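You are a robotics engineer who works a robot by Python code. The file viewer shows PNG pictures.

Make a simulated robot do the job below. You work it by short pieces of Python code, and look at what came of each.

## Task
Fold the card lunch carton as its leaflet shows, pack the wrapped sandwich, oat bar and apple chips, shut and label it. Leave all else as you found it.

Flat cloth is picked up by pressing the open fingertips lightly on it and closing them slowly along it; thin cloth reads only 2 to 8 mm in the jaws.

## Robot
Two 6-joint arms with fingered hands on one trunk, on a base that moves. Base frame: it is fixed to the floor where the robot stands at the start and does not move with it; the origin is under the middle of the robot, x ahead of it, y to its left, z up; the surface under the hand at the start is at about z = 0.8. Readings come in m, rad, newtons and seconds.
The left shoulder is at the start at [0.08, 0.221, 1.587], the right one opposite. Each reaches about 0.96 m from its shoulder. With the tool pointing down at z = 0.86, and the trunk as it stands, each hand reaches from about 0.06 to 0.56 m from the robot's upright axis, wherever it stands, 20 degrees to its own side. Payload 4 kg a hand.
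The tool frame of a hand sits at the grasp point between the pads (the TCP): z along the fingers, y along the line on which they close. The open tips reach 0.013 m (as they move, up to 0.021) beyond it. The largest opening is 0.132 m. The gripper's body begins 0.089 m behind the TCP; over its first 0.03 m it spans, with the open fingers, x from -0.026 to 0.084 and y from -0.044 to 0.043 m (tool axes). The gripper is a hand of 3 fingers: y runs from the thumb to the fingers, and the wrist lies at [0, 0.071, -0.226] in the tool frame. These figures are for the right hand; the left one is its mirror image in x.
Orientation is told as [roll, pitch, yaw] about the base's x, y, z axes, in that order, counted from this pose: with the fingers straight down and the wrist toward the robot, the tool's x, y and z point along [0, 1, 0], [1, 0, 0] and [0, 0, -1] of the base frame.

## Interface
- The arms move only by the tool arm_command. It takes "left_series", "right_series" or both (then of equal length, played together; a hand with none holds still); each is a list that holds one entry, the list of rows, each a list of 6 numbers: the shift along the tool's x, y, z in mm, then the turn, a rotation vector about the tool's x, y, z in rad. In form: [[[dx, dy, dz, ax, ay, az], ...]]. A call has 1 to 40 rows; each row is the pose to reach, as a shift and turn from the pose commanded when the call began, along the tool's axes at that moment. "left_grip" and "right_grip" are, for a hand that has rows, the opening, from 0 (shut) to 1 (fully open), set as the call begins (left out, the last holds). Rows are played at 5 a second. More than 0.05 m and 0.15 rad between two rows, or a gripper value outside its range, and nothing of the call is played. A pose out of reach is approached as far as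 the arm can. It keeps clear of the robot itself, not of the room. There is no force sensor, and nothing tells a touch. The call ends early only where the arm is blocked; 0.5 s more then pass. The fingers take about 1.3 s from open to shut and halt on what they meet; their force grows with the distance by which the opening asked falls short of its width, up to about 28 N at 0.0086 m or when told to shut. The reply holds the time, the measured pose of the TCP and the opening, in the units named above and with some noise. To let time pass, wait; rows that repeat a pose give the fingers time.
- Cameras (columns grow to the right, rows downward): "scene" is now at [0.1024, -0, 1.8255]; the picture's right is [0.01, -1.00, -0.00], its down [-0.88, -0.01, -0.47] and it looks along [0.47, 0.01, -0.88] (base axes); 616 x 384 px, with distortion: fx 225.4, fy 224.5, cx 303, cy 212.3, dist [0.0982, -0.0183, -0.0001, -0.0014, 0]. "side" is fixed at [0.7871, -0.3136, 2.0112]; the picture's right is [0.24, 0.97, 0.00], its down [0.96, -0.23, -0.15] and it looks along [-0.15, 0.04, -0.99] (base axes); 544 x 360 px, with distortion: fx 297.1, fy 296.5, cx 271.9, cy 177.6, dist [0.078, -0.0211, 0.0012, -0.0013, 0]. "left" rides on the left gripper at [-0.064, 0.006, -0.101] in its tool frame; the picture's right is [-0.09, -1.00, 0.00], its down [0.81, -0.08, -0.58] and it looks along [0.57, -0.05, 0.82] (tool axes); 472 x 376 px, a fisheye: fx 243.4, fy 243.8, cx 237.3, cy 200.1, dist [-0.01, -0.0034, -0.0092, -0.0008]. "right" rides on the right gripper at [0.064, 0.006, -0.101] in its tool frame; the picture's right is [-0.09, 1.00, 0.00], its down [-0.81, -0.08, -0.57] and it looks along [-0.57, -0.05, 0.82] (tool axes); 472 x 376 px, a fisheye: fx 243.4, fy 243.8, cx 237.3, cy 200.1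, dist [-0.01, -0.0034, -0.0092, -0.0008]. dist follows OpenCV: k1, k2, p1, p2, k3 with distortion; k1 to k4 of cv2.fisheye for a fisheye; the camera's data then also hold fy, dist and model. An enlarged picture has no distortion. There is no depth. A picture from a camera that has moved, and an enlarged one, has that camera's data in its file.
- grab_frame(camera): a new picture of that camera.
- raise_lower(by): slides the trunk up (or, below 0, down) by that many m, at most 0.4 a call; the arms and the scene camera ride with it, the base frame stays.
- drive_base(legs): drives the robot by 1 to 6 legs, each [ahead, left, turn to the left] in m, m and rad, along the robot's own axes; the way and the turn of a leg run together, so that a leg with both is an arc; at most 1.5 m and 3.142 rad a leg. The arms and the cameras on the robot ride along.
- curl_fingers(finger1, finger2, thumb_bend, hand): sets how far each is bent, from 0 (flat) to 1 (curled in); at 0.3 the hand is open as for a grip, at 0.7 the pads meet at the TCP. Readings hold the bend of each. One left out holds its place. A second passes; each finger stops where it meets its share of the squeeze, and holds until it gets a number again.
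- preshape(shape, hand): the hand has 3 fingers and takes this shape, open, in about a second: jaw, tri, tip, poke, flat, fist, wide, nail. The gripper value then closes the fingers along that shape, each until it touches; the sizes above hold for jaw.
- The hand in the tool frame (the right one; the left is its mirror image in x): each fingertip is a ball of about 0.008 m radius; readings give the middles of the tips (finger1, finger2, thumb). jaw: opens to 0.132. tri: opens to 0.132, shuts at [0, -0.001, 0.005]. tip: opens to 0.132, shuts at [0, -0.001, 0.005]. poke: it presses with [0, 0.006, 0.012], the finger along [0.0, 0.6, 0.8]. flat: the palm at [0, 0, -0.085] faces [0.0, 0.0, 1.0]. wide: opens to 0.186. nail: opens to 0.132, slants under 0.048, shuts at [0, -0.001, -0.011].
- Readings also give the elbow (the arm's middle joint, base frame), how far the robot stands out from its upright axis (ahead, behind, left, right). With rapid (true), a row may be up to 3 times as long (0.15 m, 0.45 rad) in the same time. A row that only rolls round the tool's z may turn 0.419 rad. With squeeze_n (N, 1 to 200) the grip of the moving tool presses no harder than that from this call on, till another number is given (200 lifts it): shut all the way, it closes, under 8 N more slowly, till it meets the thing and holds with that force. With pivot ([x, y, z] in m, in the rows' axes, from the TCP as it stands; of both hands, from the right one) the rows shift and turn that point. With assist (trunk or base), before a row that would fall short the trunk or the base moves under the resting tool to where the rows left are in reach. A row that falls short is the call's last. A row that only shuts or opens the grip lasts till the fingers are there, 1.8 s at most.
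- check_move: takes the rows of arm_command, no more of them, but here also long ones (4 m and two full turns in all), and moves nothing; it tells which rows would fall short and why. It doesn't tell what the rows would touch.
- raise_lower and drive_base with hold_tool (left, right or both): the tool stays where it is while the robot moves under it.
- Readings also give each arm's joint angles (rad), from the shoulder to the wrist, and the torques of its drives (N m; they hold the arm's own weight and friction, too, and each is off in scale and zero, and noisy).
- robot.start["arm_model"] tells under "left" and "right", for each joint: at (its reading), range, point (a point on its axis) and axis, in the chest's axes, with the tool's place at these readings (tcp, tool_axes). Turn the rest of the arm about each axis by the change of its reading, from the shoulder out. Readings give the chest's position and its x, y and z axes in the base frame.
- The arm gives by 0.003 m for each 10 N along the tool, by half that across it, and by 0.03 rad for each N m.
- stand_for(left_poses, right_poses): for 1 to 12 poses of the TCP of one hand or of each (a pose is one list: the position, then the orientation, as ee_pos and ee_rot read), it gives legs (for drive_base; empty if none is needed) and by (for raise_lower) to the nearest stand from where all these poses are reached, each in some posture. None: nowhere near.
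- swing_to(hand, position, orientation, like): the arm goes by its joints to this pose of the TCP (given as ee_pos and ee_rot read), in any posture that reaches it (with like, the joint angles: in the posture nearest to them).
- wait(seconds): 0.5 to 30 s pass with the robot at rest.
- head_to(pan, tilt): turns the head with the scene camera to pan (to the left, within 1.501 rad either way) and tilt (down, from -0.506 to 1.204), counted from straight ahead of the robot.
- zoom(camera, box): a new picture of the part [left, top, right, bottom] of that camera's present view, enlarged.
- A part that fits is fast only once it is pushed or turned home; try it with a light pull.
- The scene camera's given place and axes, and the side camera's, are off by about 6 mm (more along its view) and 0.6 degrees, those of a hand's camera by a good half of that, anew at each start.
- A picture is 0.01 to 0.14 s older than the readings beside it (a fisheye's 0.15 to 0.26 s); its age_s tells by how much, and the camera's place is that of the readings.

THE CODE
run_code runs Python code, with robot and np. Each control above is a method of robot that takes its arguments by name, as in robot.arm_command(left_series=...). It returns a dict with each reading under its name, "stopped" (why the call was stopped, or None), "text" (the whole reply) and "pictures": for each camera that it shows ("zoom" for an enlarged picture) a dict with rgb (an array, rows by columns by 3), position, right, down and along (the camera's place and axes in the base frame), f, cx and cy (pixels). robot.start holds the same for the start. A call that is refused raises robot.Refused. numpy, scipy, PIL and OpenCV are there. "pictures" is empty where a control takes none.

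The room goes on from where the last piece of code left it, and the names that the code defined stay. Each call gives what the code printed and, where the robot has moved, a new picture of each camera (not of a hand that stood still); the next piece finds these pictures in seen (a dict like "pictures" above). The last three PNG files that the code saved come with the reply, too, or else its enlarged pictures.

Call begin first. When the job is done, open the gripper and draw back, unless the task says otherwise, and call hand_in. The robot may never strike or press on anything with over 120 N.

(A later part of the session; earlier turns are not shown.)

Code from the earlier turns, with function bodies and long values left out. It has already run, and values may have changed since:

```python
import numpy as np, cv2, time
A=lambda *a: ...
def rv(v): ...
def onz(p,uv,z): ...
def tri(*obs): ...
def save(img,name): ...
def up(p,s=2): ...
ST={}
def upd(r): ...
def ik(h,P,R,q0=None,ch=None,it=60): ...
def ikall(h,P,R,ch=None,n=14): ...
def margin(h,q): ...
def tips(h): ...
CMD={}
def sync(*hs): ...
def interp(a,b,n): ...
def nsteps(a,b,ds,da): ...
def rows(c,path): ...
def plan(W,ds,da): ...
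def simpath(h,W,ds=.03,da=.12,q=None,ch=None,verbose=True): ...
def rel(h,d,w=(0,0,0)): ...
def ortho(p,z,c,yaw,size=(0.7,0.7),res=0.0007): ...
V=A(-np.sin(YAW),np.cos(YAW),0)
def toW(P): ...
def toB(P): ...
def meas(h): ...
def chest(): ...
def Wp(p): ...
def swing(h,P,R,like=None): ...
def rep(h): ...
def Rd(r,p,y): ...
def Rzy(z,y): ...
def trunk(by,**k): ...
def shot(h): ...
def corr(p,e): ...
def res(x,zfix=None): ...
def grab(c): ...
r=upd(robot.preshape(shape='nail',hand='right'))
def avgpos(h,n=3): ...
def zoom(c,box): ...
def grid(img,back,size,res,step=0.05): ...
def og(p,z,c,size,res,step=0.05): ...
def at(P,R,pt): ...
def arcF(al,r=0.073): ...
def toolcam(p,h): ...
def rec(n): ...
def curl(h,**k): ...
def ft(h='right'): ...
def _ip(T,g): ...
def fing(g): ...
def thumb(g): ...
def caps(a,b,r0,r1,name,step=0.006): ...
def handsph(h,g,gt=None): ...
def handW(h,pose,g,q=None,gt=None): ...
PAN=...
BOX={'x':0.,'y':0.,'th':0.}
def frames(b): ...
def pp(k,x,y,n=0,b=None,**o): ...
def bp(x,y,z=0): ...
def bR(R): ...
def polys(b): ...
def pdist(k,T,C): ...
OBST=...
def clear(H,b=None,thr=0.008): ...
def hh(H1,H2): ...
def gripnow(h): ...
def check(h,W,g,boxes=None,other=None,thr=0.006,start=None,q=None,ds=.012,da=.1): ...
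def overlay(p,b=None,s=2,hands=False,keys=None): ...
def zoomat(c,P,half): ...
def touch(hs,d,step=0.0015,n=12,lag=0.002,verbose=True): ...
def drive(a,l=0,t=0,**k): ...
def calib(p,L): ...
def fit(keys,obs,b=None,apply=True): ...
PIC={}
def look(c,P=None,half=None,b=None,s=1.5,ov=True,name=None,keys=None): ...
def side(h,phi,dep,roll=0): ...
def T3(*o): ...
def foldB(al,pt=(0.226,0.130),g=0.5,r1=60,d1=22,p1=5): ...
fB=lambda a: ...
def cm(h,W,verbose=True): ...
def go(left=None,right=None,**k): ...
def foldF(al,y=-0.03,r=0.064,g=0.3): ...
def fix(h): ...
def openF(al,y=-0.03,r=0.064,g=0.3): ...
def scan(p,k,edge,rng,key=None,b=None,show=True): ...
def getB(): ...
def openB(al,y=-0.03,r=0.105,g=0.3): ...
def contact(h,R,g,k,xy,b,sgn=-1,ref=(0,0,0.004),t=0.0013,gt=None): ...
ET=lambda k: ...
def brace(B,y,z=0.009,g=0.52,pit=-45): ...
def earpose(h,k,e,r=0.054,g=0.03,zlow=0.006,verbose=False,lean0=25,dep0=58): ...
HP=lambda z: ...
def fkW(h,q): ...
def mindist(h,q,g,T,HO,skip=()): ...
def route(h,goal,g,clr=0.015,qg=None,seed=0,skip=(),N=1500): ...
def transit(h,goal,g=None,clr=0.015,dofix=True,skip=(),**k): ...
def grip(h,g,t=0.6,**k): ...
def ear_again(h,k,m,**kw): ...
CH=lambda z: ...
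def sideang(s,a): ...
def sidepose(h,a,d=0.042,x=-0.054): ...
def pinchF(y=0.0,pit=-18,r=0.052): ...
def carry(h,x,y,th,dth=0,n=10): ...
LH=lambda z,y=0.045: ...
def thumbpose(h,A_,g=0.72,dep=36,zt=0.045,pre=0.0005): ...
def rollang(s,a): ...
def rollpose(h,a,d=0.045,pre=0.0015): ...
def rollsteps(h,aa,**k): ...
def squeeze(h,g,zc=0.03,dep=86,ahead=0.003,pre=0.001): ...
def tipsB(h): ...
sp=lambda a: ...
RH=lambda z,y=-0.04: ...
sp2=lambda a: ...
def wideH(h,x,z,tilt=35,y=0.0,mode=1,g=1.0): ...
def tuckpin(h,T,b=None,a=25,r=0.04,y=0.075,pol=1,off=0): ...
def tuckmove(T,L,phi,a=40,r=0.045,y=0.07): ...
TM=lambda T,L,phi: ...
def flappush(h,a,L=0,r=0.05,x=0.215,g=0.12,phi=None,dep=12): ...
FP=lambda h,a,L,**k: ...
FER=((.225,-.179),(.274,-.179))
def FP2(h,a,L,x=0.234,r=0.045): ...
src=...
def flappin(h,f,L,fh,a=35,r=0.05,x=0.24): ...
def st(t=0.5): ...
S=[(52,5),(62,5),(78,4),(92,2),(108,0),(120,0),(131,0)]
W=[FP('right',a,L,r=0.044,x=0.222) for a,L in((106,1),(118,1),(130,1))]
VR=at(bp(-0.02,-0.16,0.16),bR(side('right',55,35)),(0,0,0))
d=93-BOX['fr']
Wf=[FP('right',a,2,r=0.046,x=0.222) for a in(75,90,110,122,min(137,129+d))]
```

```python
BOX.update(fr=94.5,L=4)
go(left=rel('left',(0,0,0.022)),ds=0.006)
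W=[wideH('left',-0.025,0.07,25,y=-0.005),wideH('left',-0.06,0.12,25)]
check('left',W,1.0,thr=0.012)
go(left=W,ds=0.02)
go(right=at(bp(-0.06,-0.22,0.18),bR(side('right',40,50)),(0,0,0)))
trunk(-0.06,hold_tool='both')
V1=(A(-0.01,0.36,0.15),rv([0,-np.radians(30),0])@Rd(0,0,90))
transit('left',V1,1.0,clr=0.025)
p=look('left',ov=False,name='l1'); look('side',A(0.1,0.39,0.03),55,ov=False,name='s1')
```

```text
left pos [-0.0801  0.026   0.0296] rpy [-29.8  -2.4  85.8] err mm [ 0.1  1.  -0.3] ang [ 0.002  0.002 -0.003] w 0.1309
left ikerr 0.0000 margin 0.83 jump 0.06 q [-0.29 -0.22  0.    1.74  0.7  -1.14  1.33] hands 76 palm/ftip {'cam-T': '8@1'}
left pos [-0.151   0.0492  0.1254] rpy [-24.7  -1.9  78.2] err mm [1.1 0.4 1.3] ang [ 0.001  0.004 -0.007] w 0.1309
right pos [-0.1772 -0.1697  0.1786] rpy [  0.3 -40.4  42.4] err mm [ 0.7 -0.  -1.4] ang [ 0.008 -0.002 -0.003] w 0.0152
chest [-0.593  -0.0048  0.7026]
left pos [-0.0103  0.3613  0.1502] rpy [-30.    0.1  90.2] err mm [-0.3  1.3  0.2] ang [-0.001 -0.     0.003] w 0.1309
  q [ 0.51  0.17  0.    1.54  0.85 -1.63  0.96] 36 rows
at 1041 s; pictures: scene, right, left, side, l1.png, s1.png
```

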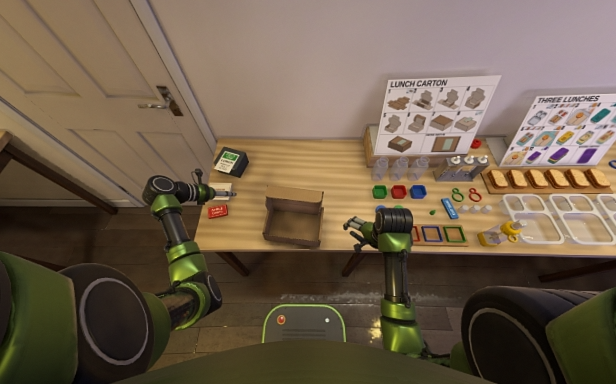

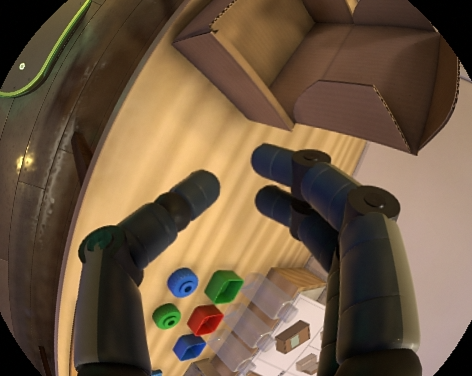

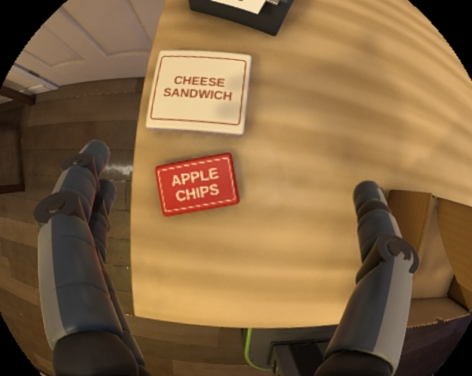

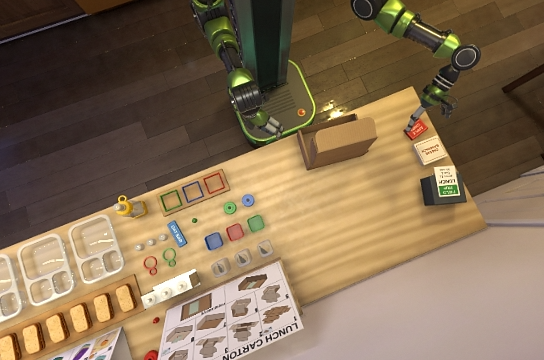

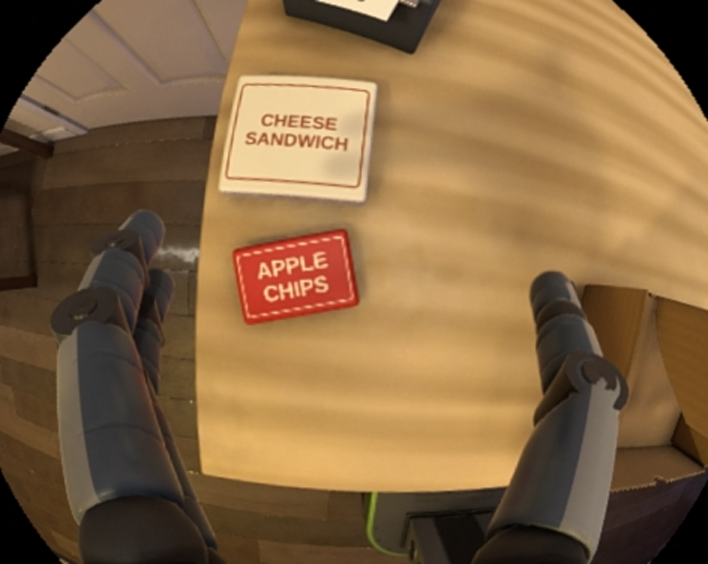

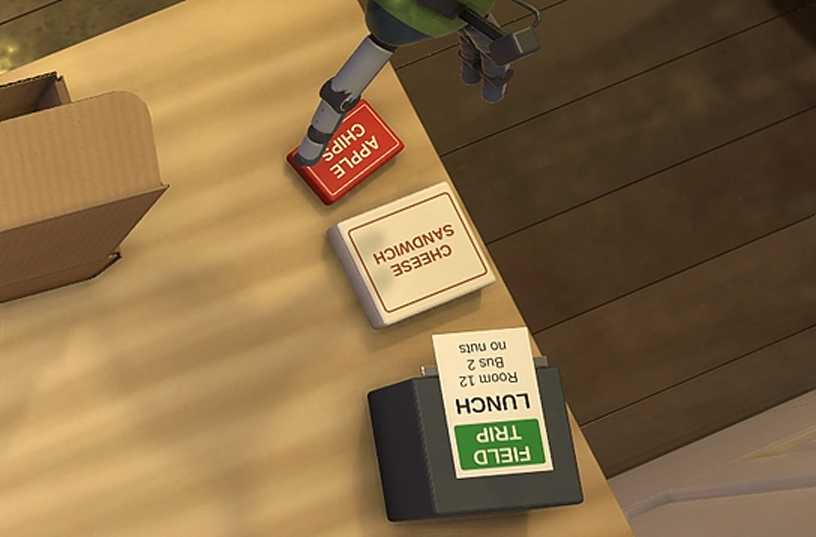

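```python
PIC['a']=PIC['l1']
V2=(A(-0.06,0.33,0.11),rv([0,-np.radians(58),0])@Rd(0,0,90))
check('left',V2,1.0,thr=0.02); go(left=V2); st(1)
look('left',ov=False,name='b',s=2)
save(up(PIC['a'],2),'a.png')
```

```text
left ikerr 0.0000 margin 0.44 jump 0.14 q [ 0.61 -0.13  0.    1.52  1.18 -1.33  0.3 ] hands 327 forearm/forearm {}
left pos [-0.0608  0.3307  0.1111] rpy [-58.2  -0.3  90.4] err mm [-0.8  0.7  1.1] ang [ 0.005 -0.003  0.006] w 0.1309
at 1043 s; pictures: scene, left, side, b.png, a.png
```

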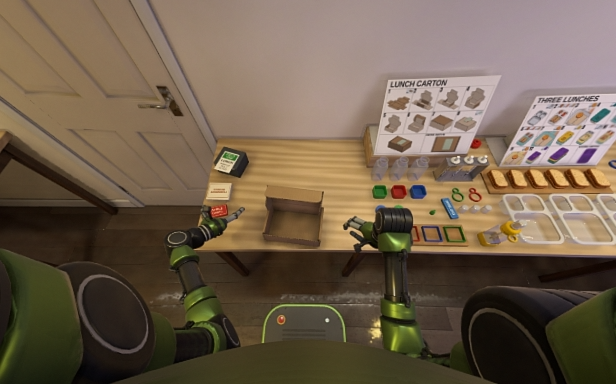

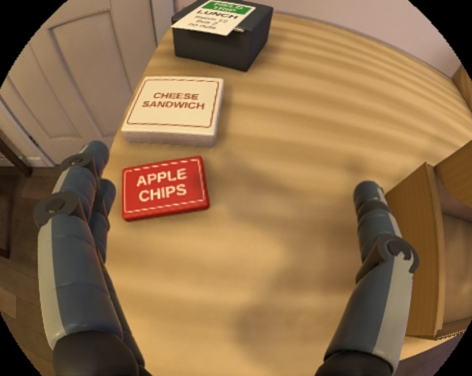

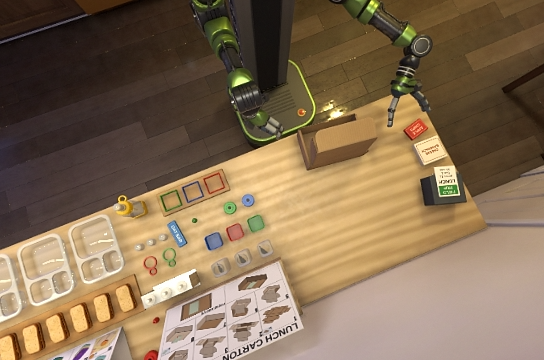

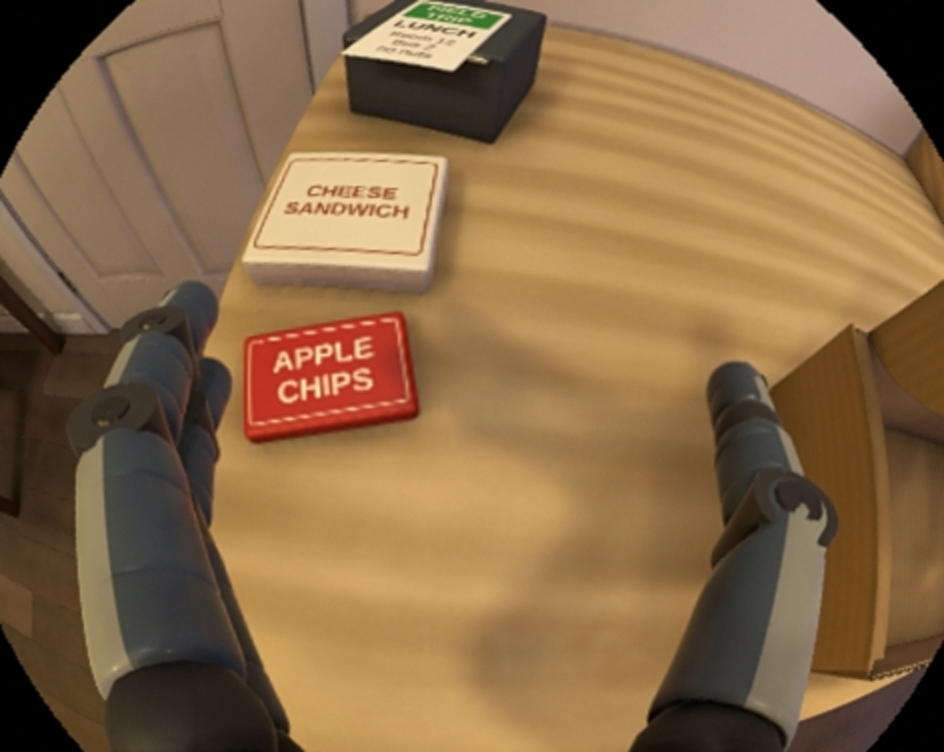

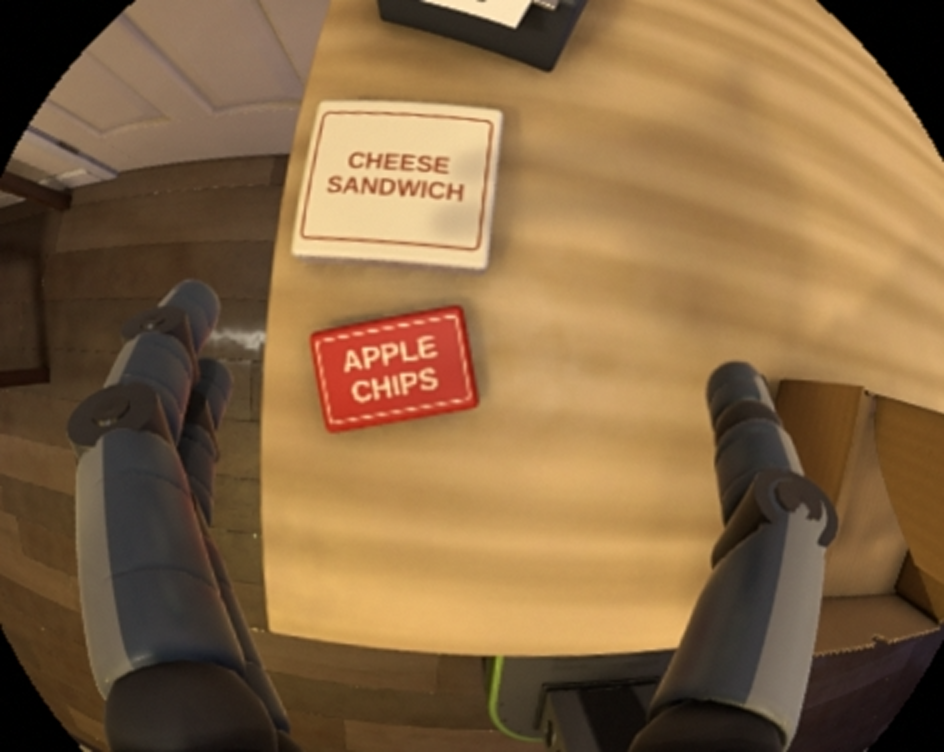

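```python
a,b=PIC['a'],PIC['b']
print('sandwich print corners')
SC=A([T3((a,2,u),(b,2,v)) for u,v in(((328,111),(299,160)),((493,122),(438,164)),((478,250),(421,255)),((302,236),(253,247)))])
print('chips print corners')
CC=A([T3((a,2,u),(b,2,v)) for u,v in(((317,339),(249,344)),((455,316),(396,320)),((469,400),(408,402)),((333,423),(253,424)))])
print('label front corners'); T3((a,2,(517,27)),(b,2,(452,71)))
f=lambda p,uv,z:onz(p,(A(uv)+.5)/2-.5,z).round(4)
print(f(a,[(320,100),(504,110),(487,269),(291,254)],SC[:,2].mean()-0.003))
print(f(a,[(309,333),(463,305),(480,406),(327,433)],CC[:,2].mean()-0.003))
print(f(b,[(250,284),(428,294),(248,443),(419,417),(494,141),(352,111)],0.001))
```

```text
sandwich print corners
[0.1279 0.4465 0.0187] [0.0005, 0.0005]
[0.1228 0.3547 0.0221] [0.0008, 0.0008]
[0.0484 0.3561 0.0217] [0.0003, 0.0003]
[0.0508 0.4498 0.0209] [0.0009, 0.0009]
chips print corners
[-0.0032  0.4391  0.009 ] [0.001, 0.001]
[0.0143 0.3648 0.0114] [0.0003, 0.0003]
[-0.0289  0.3538  0.012 ] [0.0003, 0.0003]
[-0.0468  0.4251  0.0132] [0.0001, 0.0001]
label front corners
[0.153  0.3504 0.0733] [0.0015, 0.0015]
[[0.1362 0.4536 0.0178]
 [0.1342 0.3482 0.0178]
 [0.0397 0.3503 0.0178]
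 [0.0418 0.455  0.0178]]
[[ 0.0003  0.4431  0.0084]
 [ 0.0209  0.3608  0.0084]
 [-0.0319  0.3473  0.0084]
 [-0.0533  0.4294  0.0084]]
[[ 0.0396  0.4554  0.001 ]
 [ 0.0386  0.3519  0.001 ]
 [-0.0527  0.4312  0.001 ]
 [-0.0316  0.3491  0.001 ]
 [ 0.1809  0.321   0.001 ]
 [ 0.2126  0.4319  0.001 ]]
at 1043 s; pictures: none, as the robot has not moved
```

```python
src+='''
def Rg(h,yaw,tilt):
    m=1 if h=='left' else -1
    return rv([0,0,np.radians(yaw)])@rv([0,-np.radians(tilt),0])@Rd(0,0,90*m)
TP=(0,-0.0005,0.0045)
'''
open('lib8.py','w').write(src); exec(src)
OBST['sand']=(A(.04,.349,0),A(.136,.455,.021)); OBST['chips']=(A(-.053,.347,0),A(.021,.443,.012)); OBST['disp']=(A(.15,.32,0),A(.32,.46,.10))
G=at(A(0.088-0.010,0.402,0.0135),Rg('left',-1.2,22),TP)
c,C=chest()
for dz in(0,-0.05,-0.1):
    print(dz,[q.round(2) for q in ikall('left',*G,ch=(c+A(0,0,dz),C),n=6) if q[5]<0])
inb=lambda h,x,y,z,t:at(bp(x,y,z),bR(Rg(h,0,t)),TP)
PATH=[(-0.12,0.125,22),(-0.075,0.105,14),(-0.036,0.092,12),(-0.03,0.07,18),(-0.005,0.035,22),(0.006,0.0165,22)]
W=[inb('left',x,0,z,t) for x,z,t in PATH]
q=[x for x in ikall('left',*W[0]) if x[5]<0][0]
check('left',W[1:],0.8,start=W[0],q=q,thr=0.02)
```

```text
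0 []
-0.05 [array([ 0.48,  0.67,  0.  ,  0.54,  0.8 , -1.37,  0.71])]
-0.1 [array([ 0.48,  0.57,  0.  ,  0.87,  0.78, -1.53,  0.87])]
left ikerr 0.0000 margin 0.55 jump 0.07 q [-0.26 -0.    0.    1.4   0.76 -1.05  1.3 ] hands 123 tprox/ftip {'ftip-F': '11@1', 'ttip-F': '18@0', 'cam-T': '5@1', 'ftip-base': '2@4', 'ttip-base': '7@4', 'ftip-table': '4@4', 'ttip-table': '9@4', 'cam-L': '19@4', 'wrist-T': '17@4'}
at 1043 s; pictures: none, as the robot has not moved
```

```python
trunk(-0.09,hold_tool='both')
pre=(G[0]+A(-0.015,0,0.06),G[1])
check('left',[pre,G],1.0,thr=0.012)
go(left=pre); fix('left')
go(left=(G[0]+A(-0.004,0,0.018),G[1]),ds=0.012); fix('left')
look('left',ov=False,name='l1'); look('right',name='r1')
```

```text
chest [-0.5925 -0.0028  0.6602]
left ikerr 0.0000 margin 0.42 jump 0.14 q [ 0.48  0.7   0.    0.45  0.81 -1.33  0.67] hands 330 forearm/forearm {'ftip-table': '3@1', 'fmid-sand': '10@1', 'ftip-sand': '9@1', 'ttip-sand': '10@1', 'ttip-table': '6@1'}
left pos [0.06   0.4019 0.0772] rpy [-21.9   0.   88.9] err mm [-1.3 -0.7 -0.5] ang [0.    0.001 0.002] w 0.1309
left pos [0.062  0.4032 0.0785] rpy [-22.1  -0.1  88.9] err mm [0.6 0.6 0.8] ang [ 0.002 -0.002  0.001] w 0.1309
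left pos [0.0717 0.4025 0.0361] rpy [-22.    0.   88.9] err mm [-0.6  0.   0.4] ang [-0.    -0.     0.001] w 0.1309
left pos [0.0727 0.4034 0.0355] rpy [-22.1   0.1  88.9] err mm [ 0.4  0.9 -0.2] ang [-0.002 -0.001  0.001] w 0.1309
at 1051 s; pictures: scene, left, side, l1.png, r1.png
```

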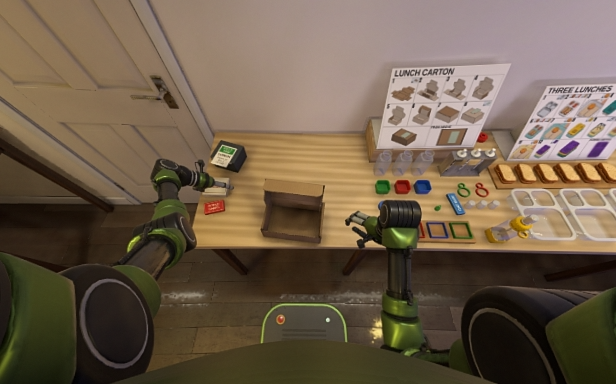

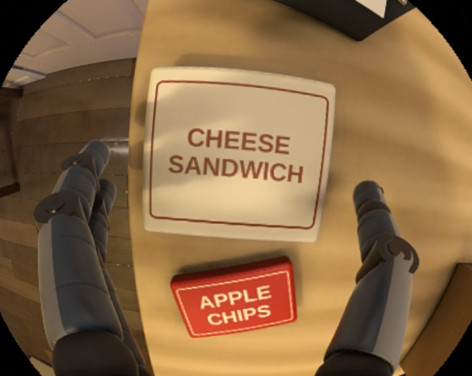

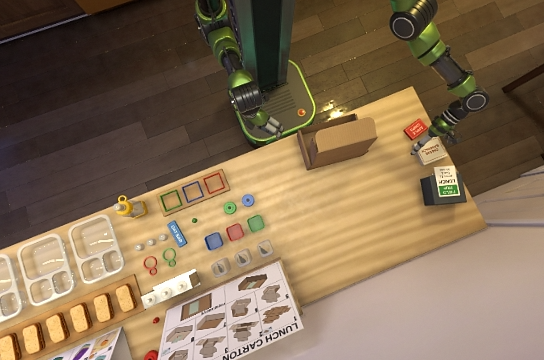

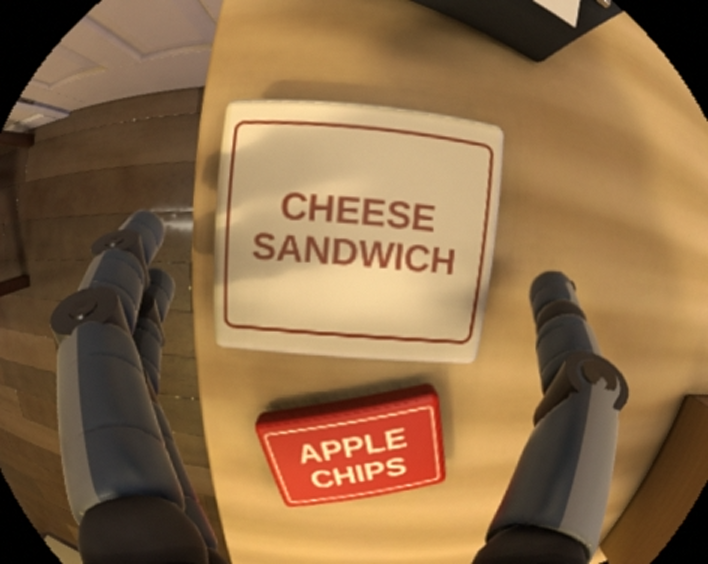

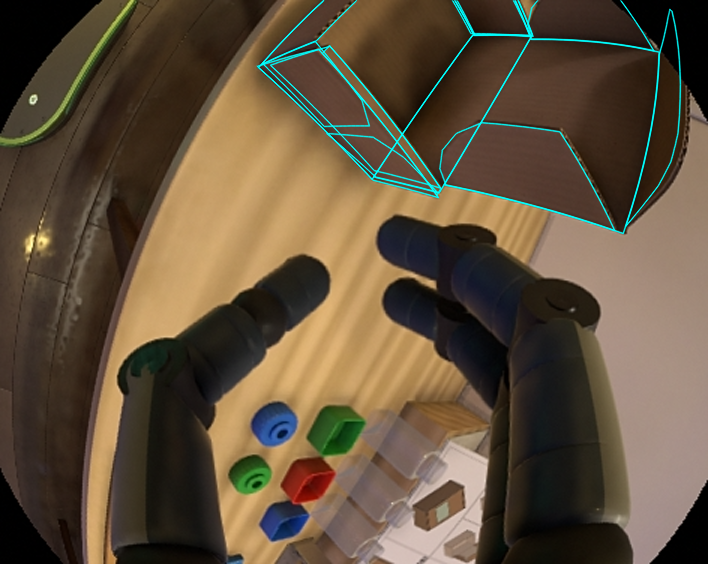

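```python
print(onz(PIC['l1'],(A([(226,100),(505,128),(477,363),(216,348)])+.5)/1.5-.5,0.018).round(4))
G=at(A(0.088-0.009,0.402,0.0125),Rg('left',-1.2,22),TP)
go(left=G,ds=0.006); st(.5); print(tips('left'))
grip('left',0.0,1.5,squeeze_n=8); rep('left'); print(tips('left'))
go(left=rel('left',(0,0,0.04)),ds=0.008); st(.5)
look('left',ov=False,name='l1'); look('side',A(0.1,0.39,0.03),40,ov=False,name='s1')
```

```text
[[0.135  0.453  0.018 ]
 [0.1328 0.346  0.018 ]
 [0.0375 0.3474 0.018 ]
 [0.0382 0.4537 0.018 ]]
left pos [0.0782 0.4033 0.0162] rpy [-22.1   0.1  88.9] err mm [ 0.9  0.8 -0.5] ang [-0.002 -0.001  0.001] w 0.1309
[[0.0914 0.4769 0.0158]
 [0.0698 0.4774 0.0067]
 [0.0781 0.3282 0.013 ]]
left pos [0.0781 0.4034 0.0164] rpy [-22.   -0.1  88.9] err mm [ 0.8  0.9 -0.3] ang [ 0.001 -0.     0.001] w 0.1004
[[0.0915 0.4629 0.016 ]
 [0.0699 0.4642 0.0068]
 [0.0786 0.3469 0.0129]]
left pos [0.0789 0.4036 0.057 ] rpy [-22.    0.1  88.9] err mm [1.5 1.1 0.3] ang [-0.001 -0.     0.001] w 0.1004
at 1058 s; pictures: scene, left, side, l1.png, s1.png
```

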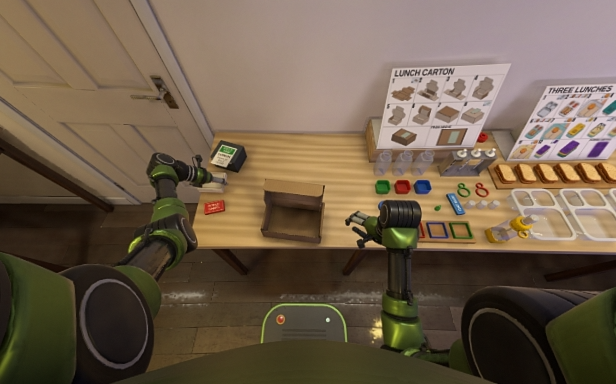

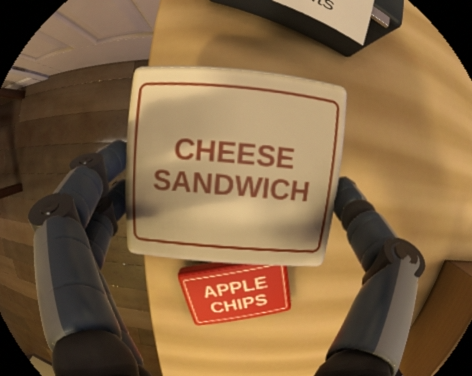

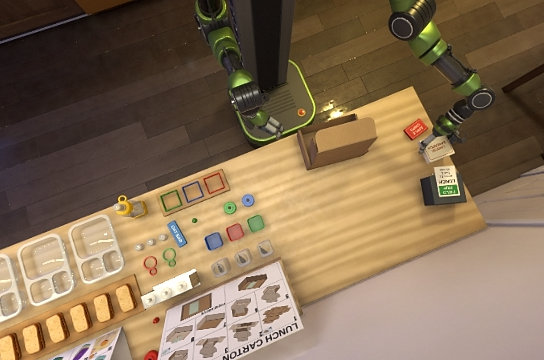

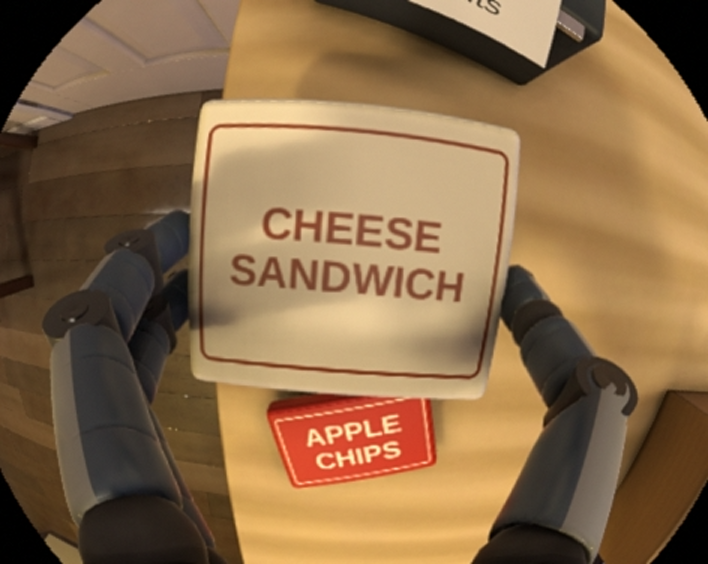

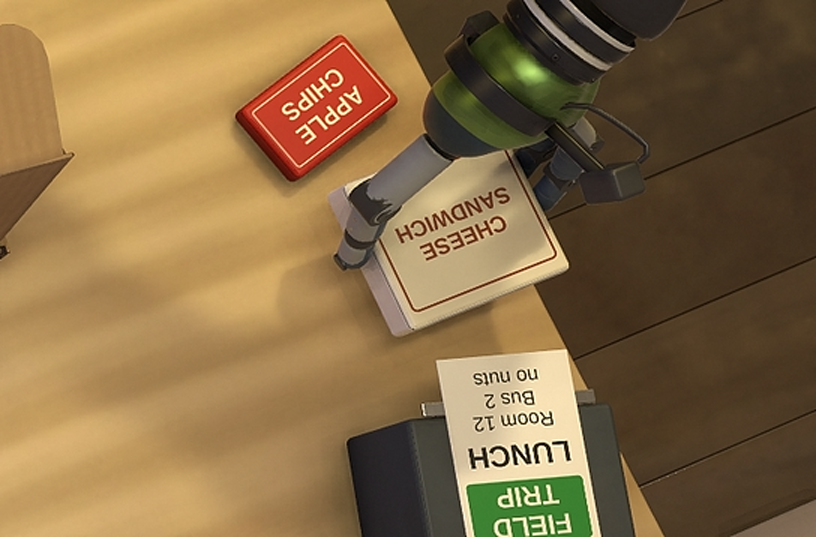

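```python
src+='''
def loadpts(pose,c,size,yaw):
    g=np.array(np.meshgrid(*[np.linspace(-s/2,s/2,n) for s,n in zip(size,(13,13,3))])).reshape(3,-1).T
    Pw=A(c)+g@rv([0,0,np.radians(yaw)]).T
    return (Pw-pose[0])@pose[1]
def loadcheck(h,W,Lp,thr=0.012,start=None):
    cur=start or CMD[h]; T=frames(BOX); res={}
    for i,w in enumerate(W):
        for P,R in interp(cur,w,nsteps(cur,w,0.005,0.05)):
            C=P+Lp@R.T
            for k in PAN:
                d=pdist(k,T,C).min()-0.0015
                if d<min(thr,res.get(k,(1,))[0]): res[k]=(d,i)
        cur=w
    print('load',{k:'%.0f@%d'%(v[0]*1000,v[1]) for k,v in res.items()})
'''
open('lib8.py','w').write(src); exec(src)
BOX['T']=62
Lp=loadpts(G,(0.087,0.404,0.0105),(0.096,0.106,0.021),-1.2)
del OBST['sand']
inb=lambda h,x,y,z,t:at(bp(x,y,z),bR(Rg(h,0,t)),TP)
W1=[at(A(0.0,0.36,0.09),Rg('left',-3,22),TP),inb('left',-0.07,0.21,0.112,22),inb('left',-0.08,0.1,0.108,22),inb('left',-0.075,0.0,0.104,18)]
W2=[inb('left',x,0,z,t) for x,z,t in[(-0.045,0.094,11),(-0.027,0.088,9),(-0.022,0.065,16),(-0.005,0.035,22),(0.008,0.0175,22)]]
check('left',W1+W2,0.77,thr=0.02); loadcheck('left',W1+W2,Lp)
go(left=W1,ds=0.02,da=0.08); fix('left')
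look('left',name='l1'); look('right',name='r1')
```

```text
left ikerr 0.0000 margin 0.21 jump 0.08 q [-0.26 -0.03  0.    1.55  0.71 -1.15  1.4 ] hands 125 tprox/ftip {'ttip-F': '17@3', 'ftip-F': '10@4', 'ftip-eFl': '15@3', 'ftip-ol': '16@3', 'ftip-sl': '17@3', 'ftip-il': '17@3', 'cam-T': '8@5', 'cam-L': '17@8', 'neck-T': '11@5', 'ftip-base': '3@8', 'ttip-base': '8@8', 'ftip-table': '5@8', 'ttip-table': '10@8', 'wrist-T': '18@8'}
load {'ol': '11@3', 'sl': '11@3', 'il': '11@3', 'F': '7@5', 'base': '2@8', 'B': '11@8'}
left pos [-0.1652  0.0528  0.1063] rpy [-18.   -0.3  83.1] err mm [ 1.2  1.6 -2. ] ang [ 0.005 -0.     0.005] w 0.1004
left pos [-0.1669  0.0516  0.1088] rpy [-17.9  -0.2  82.4] err mm [-0.5  0.5  0.5] ang [ 0.004  0.001 -0.006] w 0.1012
at 1065 s; pictures: scene, left, side, l1.png, r1.png
```

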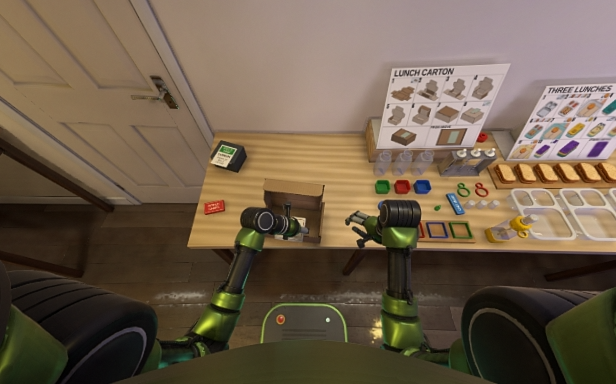

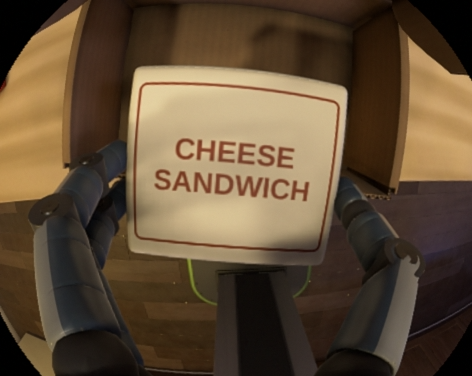

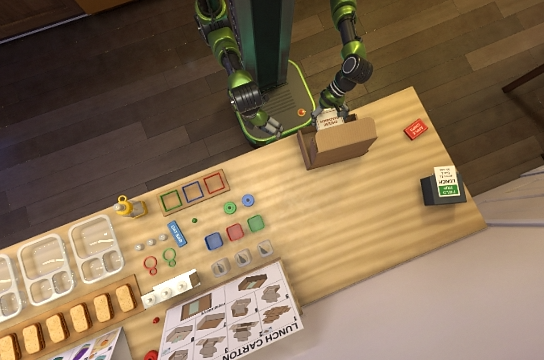

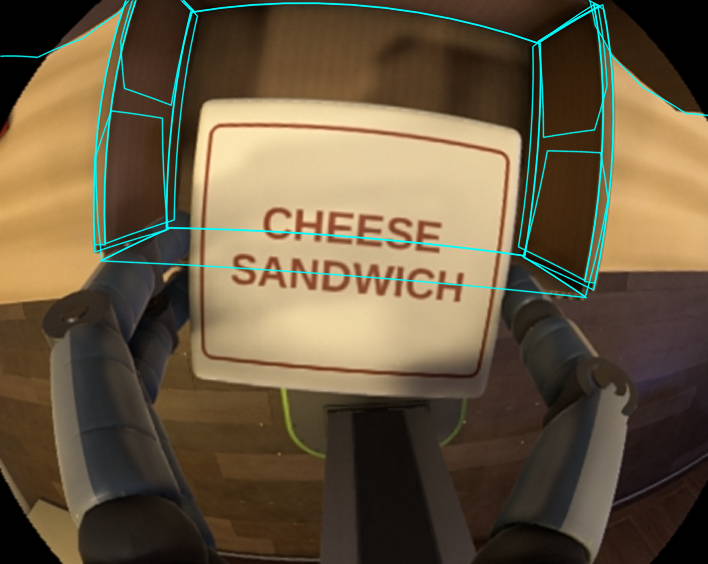

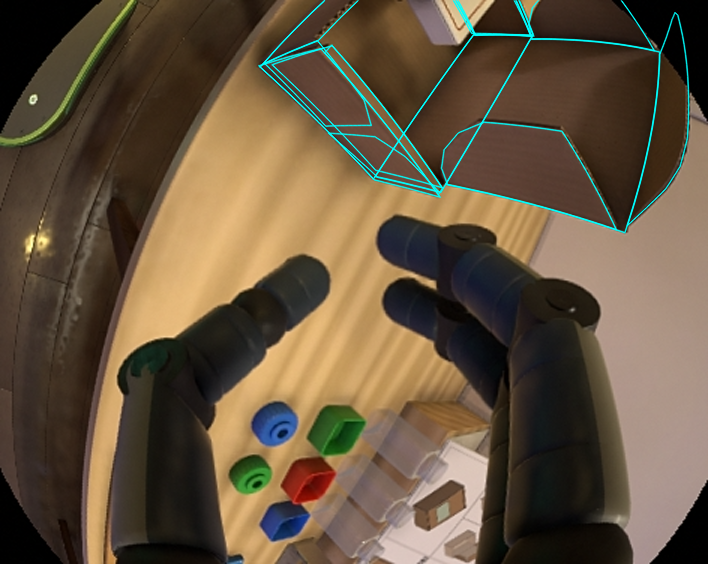

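```python
go(left=W2,ds=0.008,da=0.05); fix('left')
go(left=inb('left',0.008,0,0.0148,22),ds=0.004); st(.5); rep('left')
grip('left',0.92,1.0,squeeze_n=200)
Wo=[inb('left',x,0,z,t) for x,z,t in[(-0.005,0.04,22),(-0.04,0.075,22),(-0.06,0.105,25),(-0.075,0.125,28)]]
check('left',Wo,0.92,thr=0.012)
go(left=Wo,ds=0.015); st(.5)
look('left',name='l1'); look('scene',bp(0,0,0.05),40,name='s1')
```

```text
left pos [-0.0852  0.0396  0.0218] rpy [-21.8  -0.2  82.5] err mm [-0.8 -1.1  0.1] ang [ 0.003  0.003 -0.005] w 0.1012
left pos [-0.084   0.0407  0.0228] rpy [-22.2   0.1  82.9] err mm [0.4 0.  1.1] ang [-0.002 -0.003  0.002] w 0.1011
left pos [-0.0831  0.0398  0.0203] rpy [-22.2   0.1  82.9] err mm [ 1.3 -0.9  1.3] ang [-0.002 -0.003  0.002] w 0.1011
left pos [-0.0831  0.0398  0.0203] rpy [-22.2   0.1  82.9] err mm [ 1.3 -0.9  1.3] ang [-0.002 -0.003  0.002] w 0.1011
left ikerr 0.0000 margin 0.47 jump 0.04 q [-0.31 -0.31  0.    2.09  0.64 -1.25  1.55] hands 127 tprox/ftip {'ftip-base': '8@0', 'ftip-table': '10@0', 'ftip-F': '12@2'}
left pos [-0.167   0.0517  0.1274] rpy [-28.2   0.3  82.8] err mm [ 0.2  0.5 -1.6] ang [-0.005 -0.003  0.001] w 0.1207
at 1079 s; pictures: scene, left, side, l1.png, s1.png
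```

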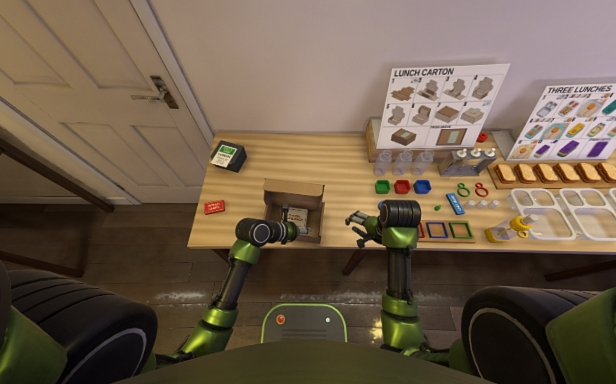

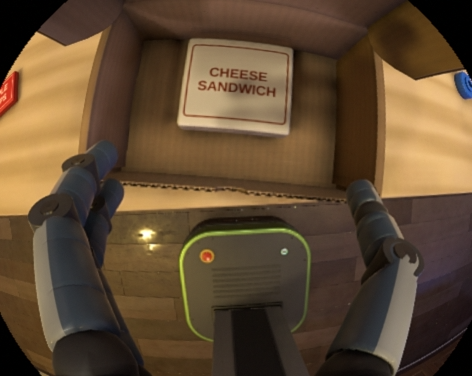

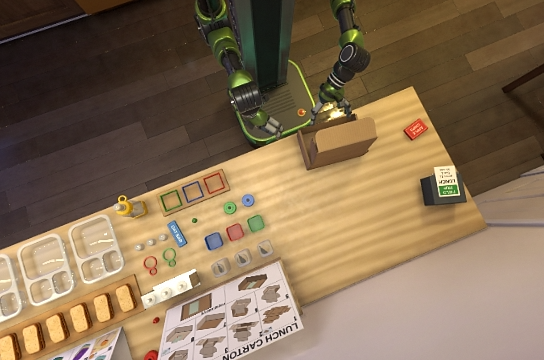

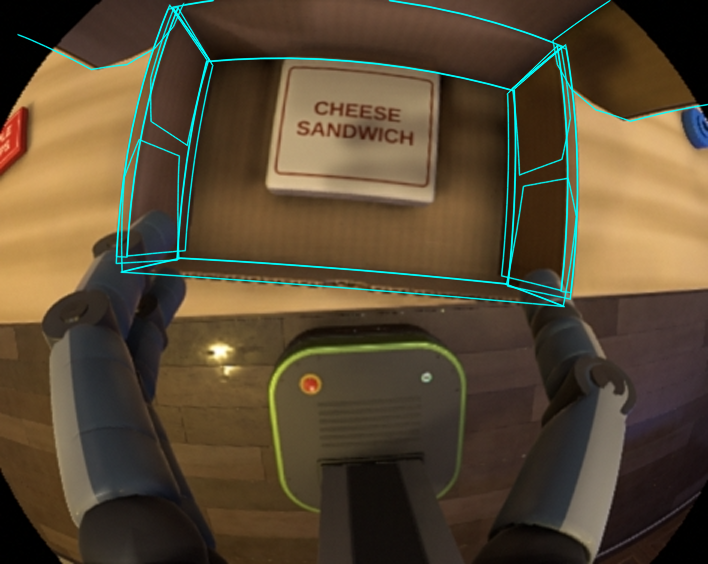

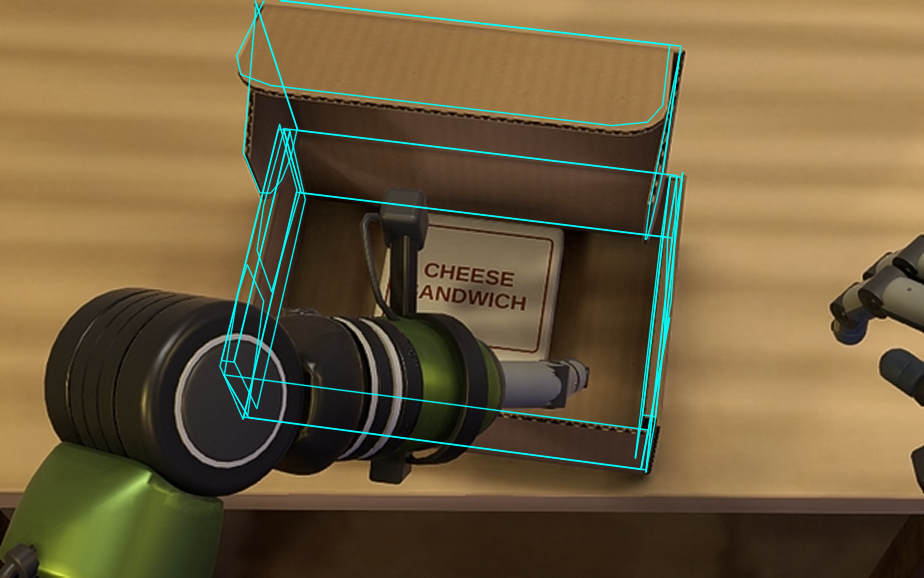

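```python
W=[inb('left',-0.075,0.2,0.13,25),at(A(-0.06,0.38,0.10),Rg('left',10,22),TP)]
check('left',W,0.92,thr=0.015); go(left=W)
p=zoomat('side',A(0,-0.6,0.01),50); PIC['sb']=p
save(og(p,0.012,(0.0,-0.58),(0.5,0.4),0.0005),'o.png')
p=zoomat('scene',A(0,-0.6,0.01),35); save(up(p,1.5),'s1.png')
```

```text
left ikerr 0.0000 margin 0.23 jump 0.04 q [ 0.56  0.1   0.    1.64  0.78 -1.66  1.17] hands 138 tmid/ftip {}
left pos [-0.062   0.381   0.1035] rpy [-22.2  -0.1  99.8] err mm [-0.2  0.8 -0.7] ang [ 0.002 -0.003 -0.004] w 0.1207
at 1083 s; pictures: scene, left, side, o.png, s1.png
```

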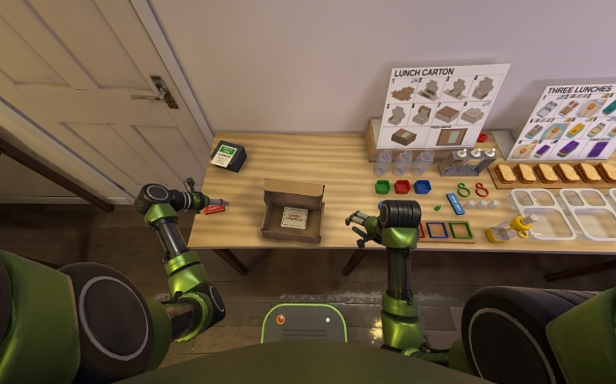

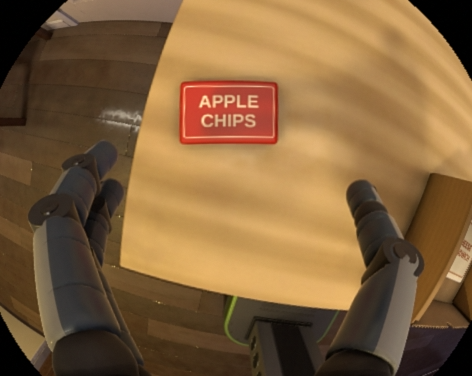

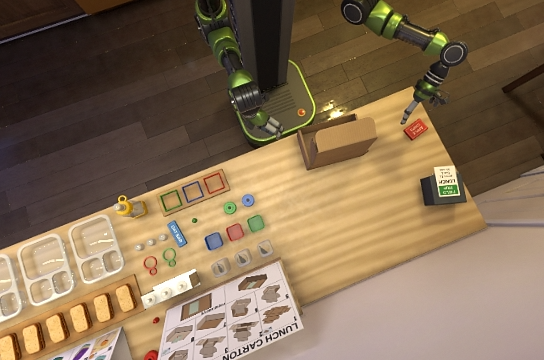

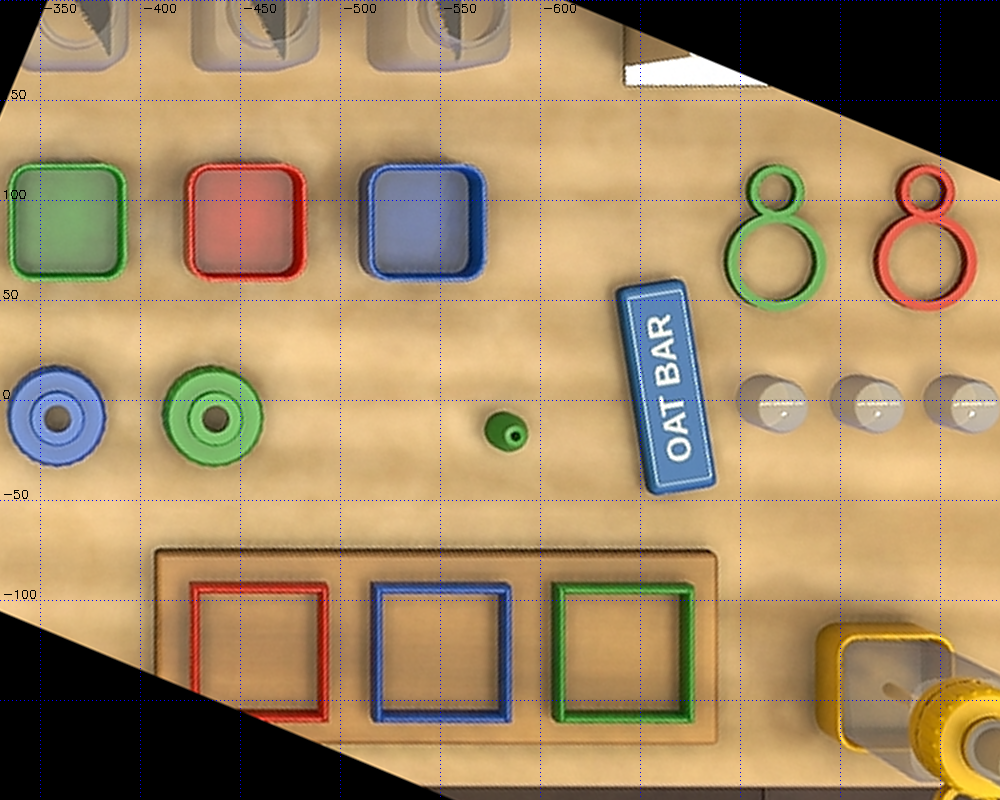

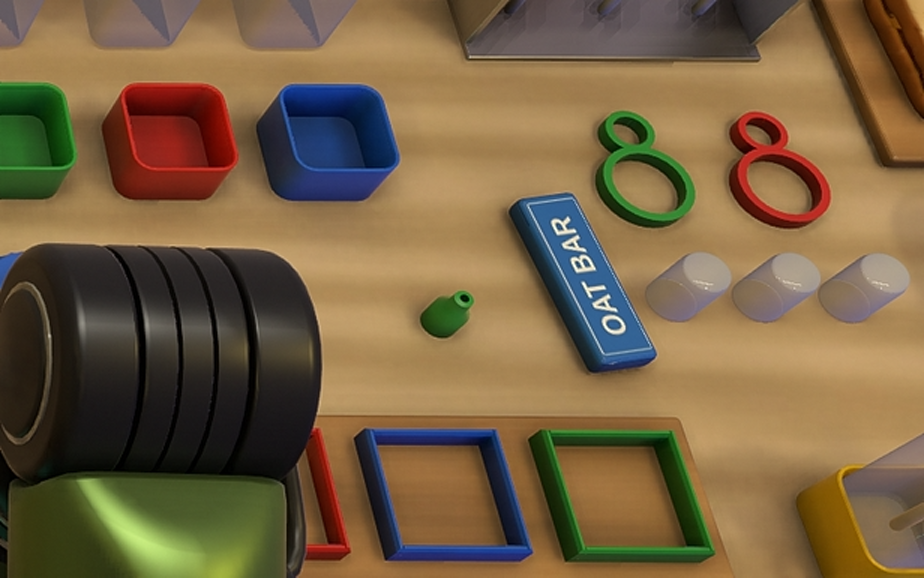

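```python
OBST['right']=(A(-.175,-.57,0),A(.125,-.33,.04))
OBST.update(nozzle=(A(-.027,-.595,0),A(-.004,-.57,.035)),board=(A(-.175,-.69,0),A(-.074,-.4,.008)),frames=(A(-.163,-.68,0),A(-.09,-.42,.025)),
  caps=(A(-.017,-.86,0),A(.014,-.698,.04)),rings=(A(.044,-.83,0),A(.12,-.691,.008)),ybottle=(A(-.19,-.83,0),A(-.10,-.73,.22)),rack=(A(.15,-.85,0),A(.3,-.63,.16)))
Gb=lambda z,t,dx=0:at(A(0.007+dx,-0.663,z),Rg('right',9.5-90,t),TP)
c,C=chest()
for dc in((0,0,0),(0,0,-0.04),(0.04,-0.1,0),(0.0,-0.2,0)):
    print(dc,[[q.round(2) for q in ikall('right',*Gb(z,15),ch=(c+A(dc),C),n=6) if q[5]<0] for z in(0.011,0.12)])
```

```text
(0, 0, 0) [[], [array([ 0.71,  0.63,  0.  ,  0.93,  0.47, -0.98,  2.01])]]
(0, 0, -0.04) [[array([ 0.71,  0.72,  0.  ,  0.57,  0.59, -0.73,  1.82])], [array([ 0.71,  0.62,  0.  ,  1.06,  0.44, -1.09,  2.07])]]
(0.04, -0.1, 0) [[array([ 0.62,  0.36,  0.  ,  1.05,  0.46, -0.79,  2.03])], [array([ 0.62,  0.33,  0.  ,  1.42,  0.36, -1.1 ,  2.2 ])]]
(0.0, -0.2, 0) [[array([ 0.4 ,  0.31,  0.  ,  1.12,  0.28, -0.74,  2.33])], [array([ 0.4 ,  0.29,  0.  ,  1.48,  0.21, -1.06,  2.44])]]
at 1083 s; pictures: none, as the robot has not moved
```

```python
go(left=at(A(-0.06,0.38,0.17),Rg('left',10,35),TP),right=rel('right',(0.03,-0.03,0.05)))
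r=upd(robot.raise_lower(by=-0.07)); sync(); print(r['stopped'],chest()[0],r['text'][:200])
V=Gb(0.11,15)
transit('right',V,1.0,clr=0.04)
grip('right',1.0,1.0)
look('right',ov=False,name='a',s=2)
```

```text
right right hand would fall short: row 1 (row 1: joint 5 at its end (1 is at the shoulder); short by 0.061 m and 0.0 rad; the last pose is in reach with the trunk moved by 0.05 m; with assist the robot looks for a place from which the rows are in reach)
Traceback (most recent call last):
  File "code168", line 1, in <module>
    go(left=at(A(-0.06,0.38,0.17),Rg('left',10,35),TP),right=rel('right',(0.03,-0.03,0.05)))
    ~~^^^^^^^^^^^^^^^^^^^^^^^^^^^^^^^^^^^^^^^^^^^^^^^^^^^^^^^^^^^^^^^^^^^^^^^^^^^^^^^^^^^^^^
  File "code61", line 16, in go
    if not cm(h,w,False): raise RuntimeError('check_move refuses')
                          ^^^^^^^^^^^^^^^^^^^^^^^^^^^^^^^^^^^^^^^^
RuntimeError: check_move refuses
at 1083 s; pictures: scene, side
```

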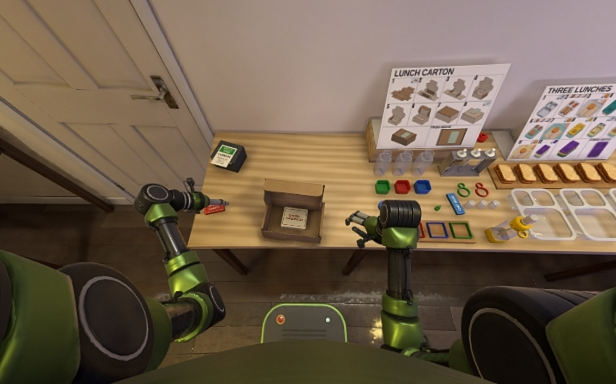

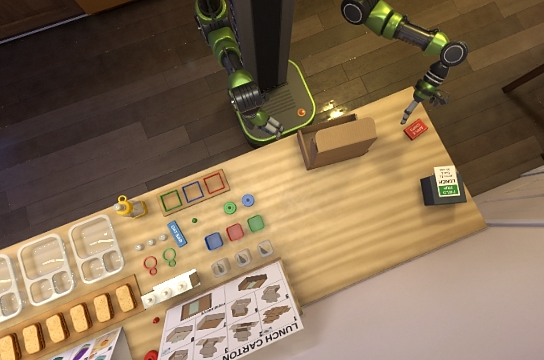

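```python
go(left=at(A(-0.06,0.38,0.17),Rg('left',10,38),TP))
print(A(ST['right_joint angles']).round(2))
go(right=at(A(-0.12,-0.22,0.17),side('right',70,30),(0,0,0)))
transit('right',Gb(0.19,15),0.12,clr=0.04)
r=upd(robot.raise_lower(by=-0.07)); sync(); print(r['stopped'],chest()[0])
grip('right',1.0,1.0)
look('right',ov=False,name='a',s=2)
```

```text
left pos [-0.0639  0.3812  0.172 ] rpy [-38.3   0.2 100.1] err mm [-1.   1.2 -1.5] ang [-0.002 -0.005  0.002] w 0.1207
[ 0.02 -0.25  0.    2.25  0.01 -2.   -0.77]
right pos [-0.1208 -0.218   0.1683] rpy [ -0.1 -59.8  20.3] err mm [-0.8  2.  -1.7] ang [-0.002  0.004  0.003] w 0.0152
right right hand would fall short: row 40 (row 40: joint 6 at its end (1 is at the shoulder); short by 0.003 m and 1.187 rad; another posture of the arm reaches the last pose; with assist the robot looks for a place from which the rows are in reach)
right right hand would fall short: row 40 (row 40: joint 6 at its end (1 is at the shoulder); short by 0.003 m and 1.187 rad; another posture of the arm reaches the last pose; with assist the robot looks for a place from which the rows are in reach)
right right hand would fall short: row 40 (row 40: joint 6 at its end (1 is at the shoulder); short by 0.003 m and 1.187 rad; another posture of the arm reaches the last pose; with assist the robot looks for a place from which the rows are in reach)
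Traceback (most recent call last):
  File "code169", line 4, in <module>
    transit('right',Gb(0.19,15),0.12,clr=0.04)
    ~~~~~~~^^^^^^^^^^^^^^^^^^^^^^^^^^^^^^^^^^^
RuntimeError: robot refuses the routes
at 1086 s; pictures: scene, right, left, side
```

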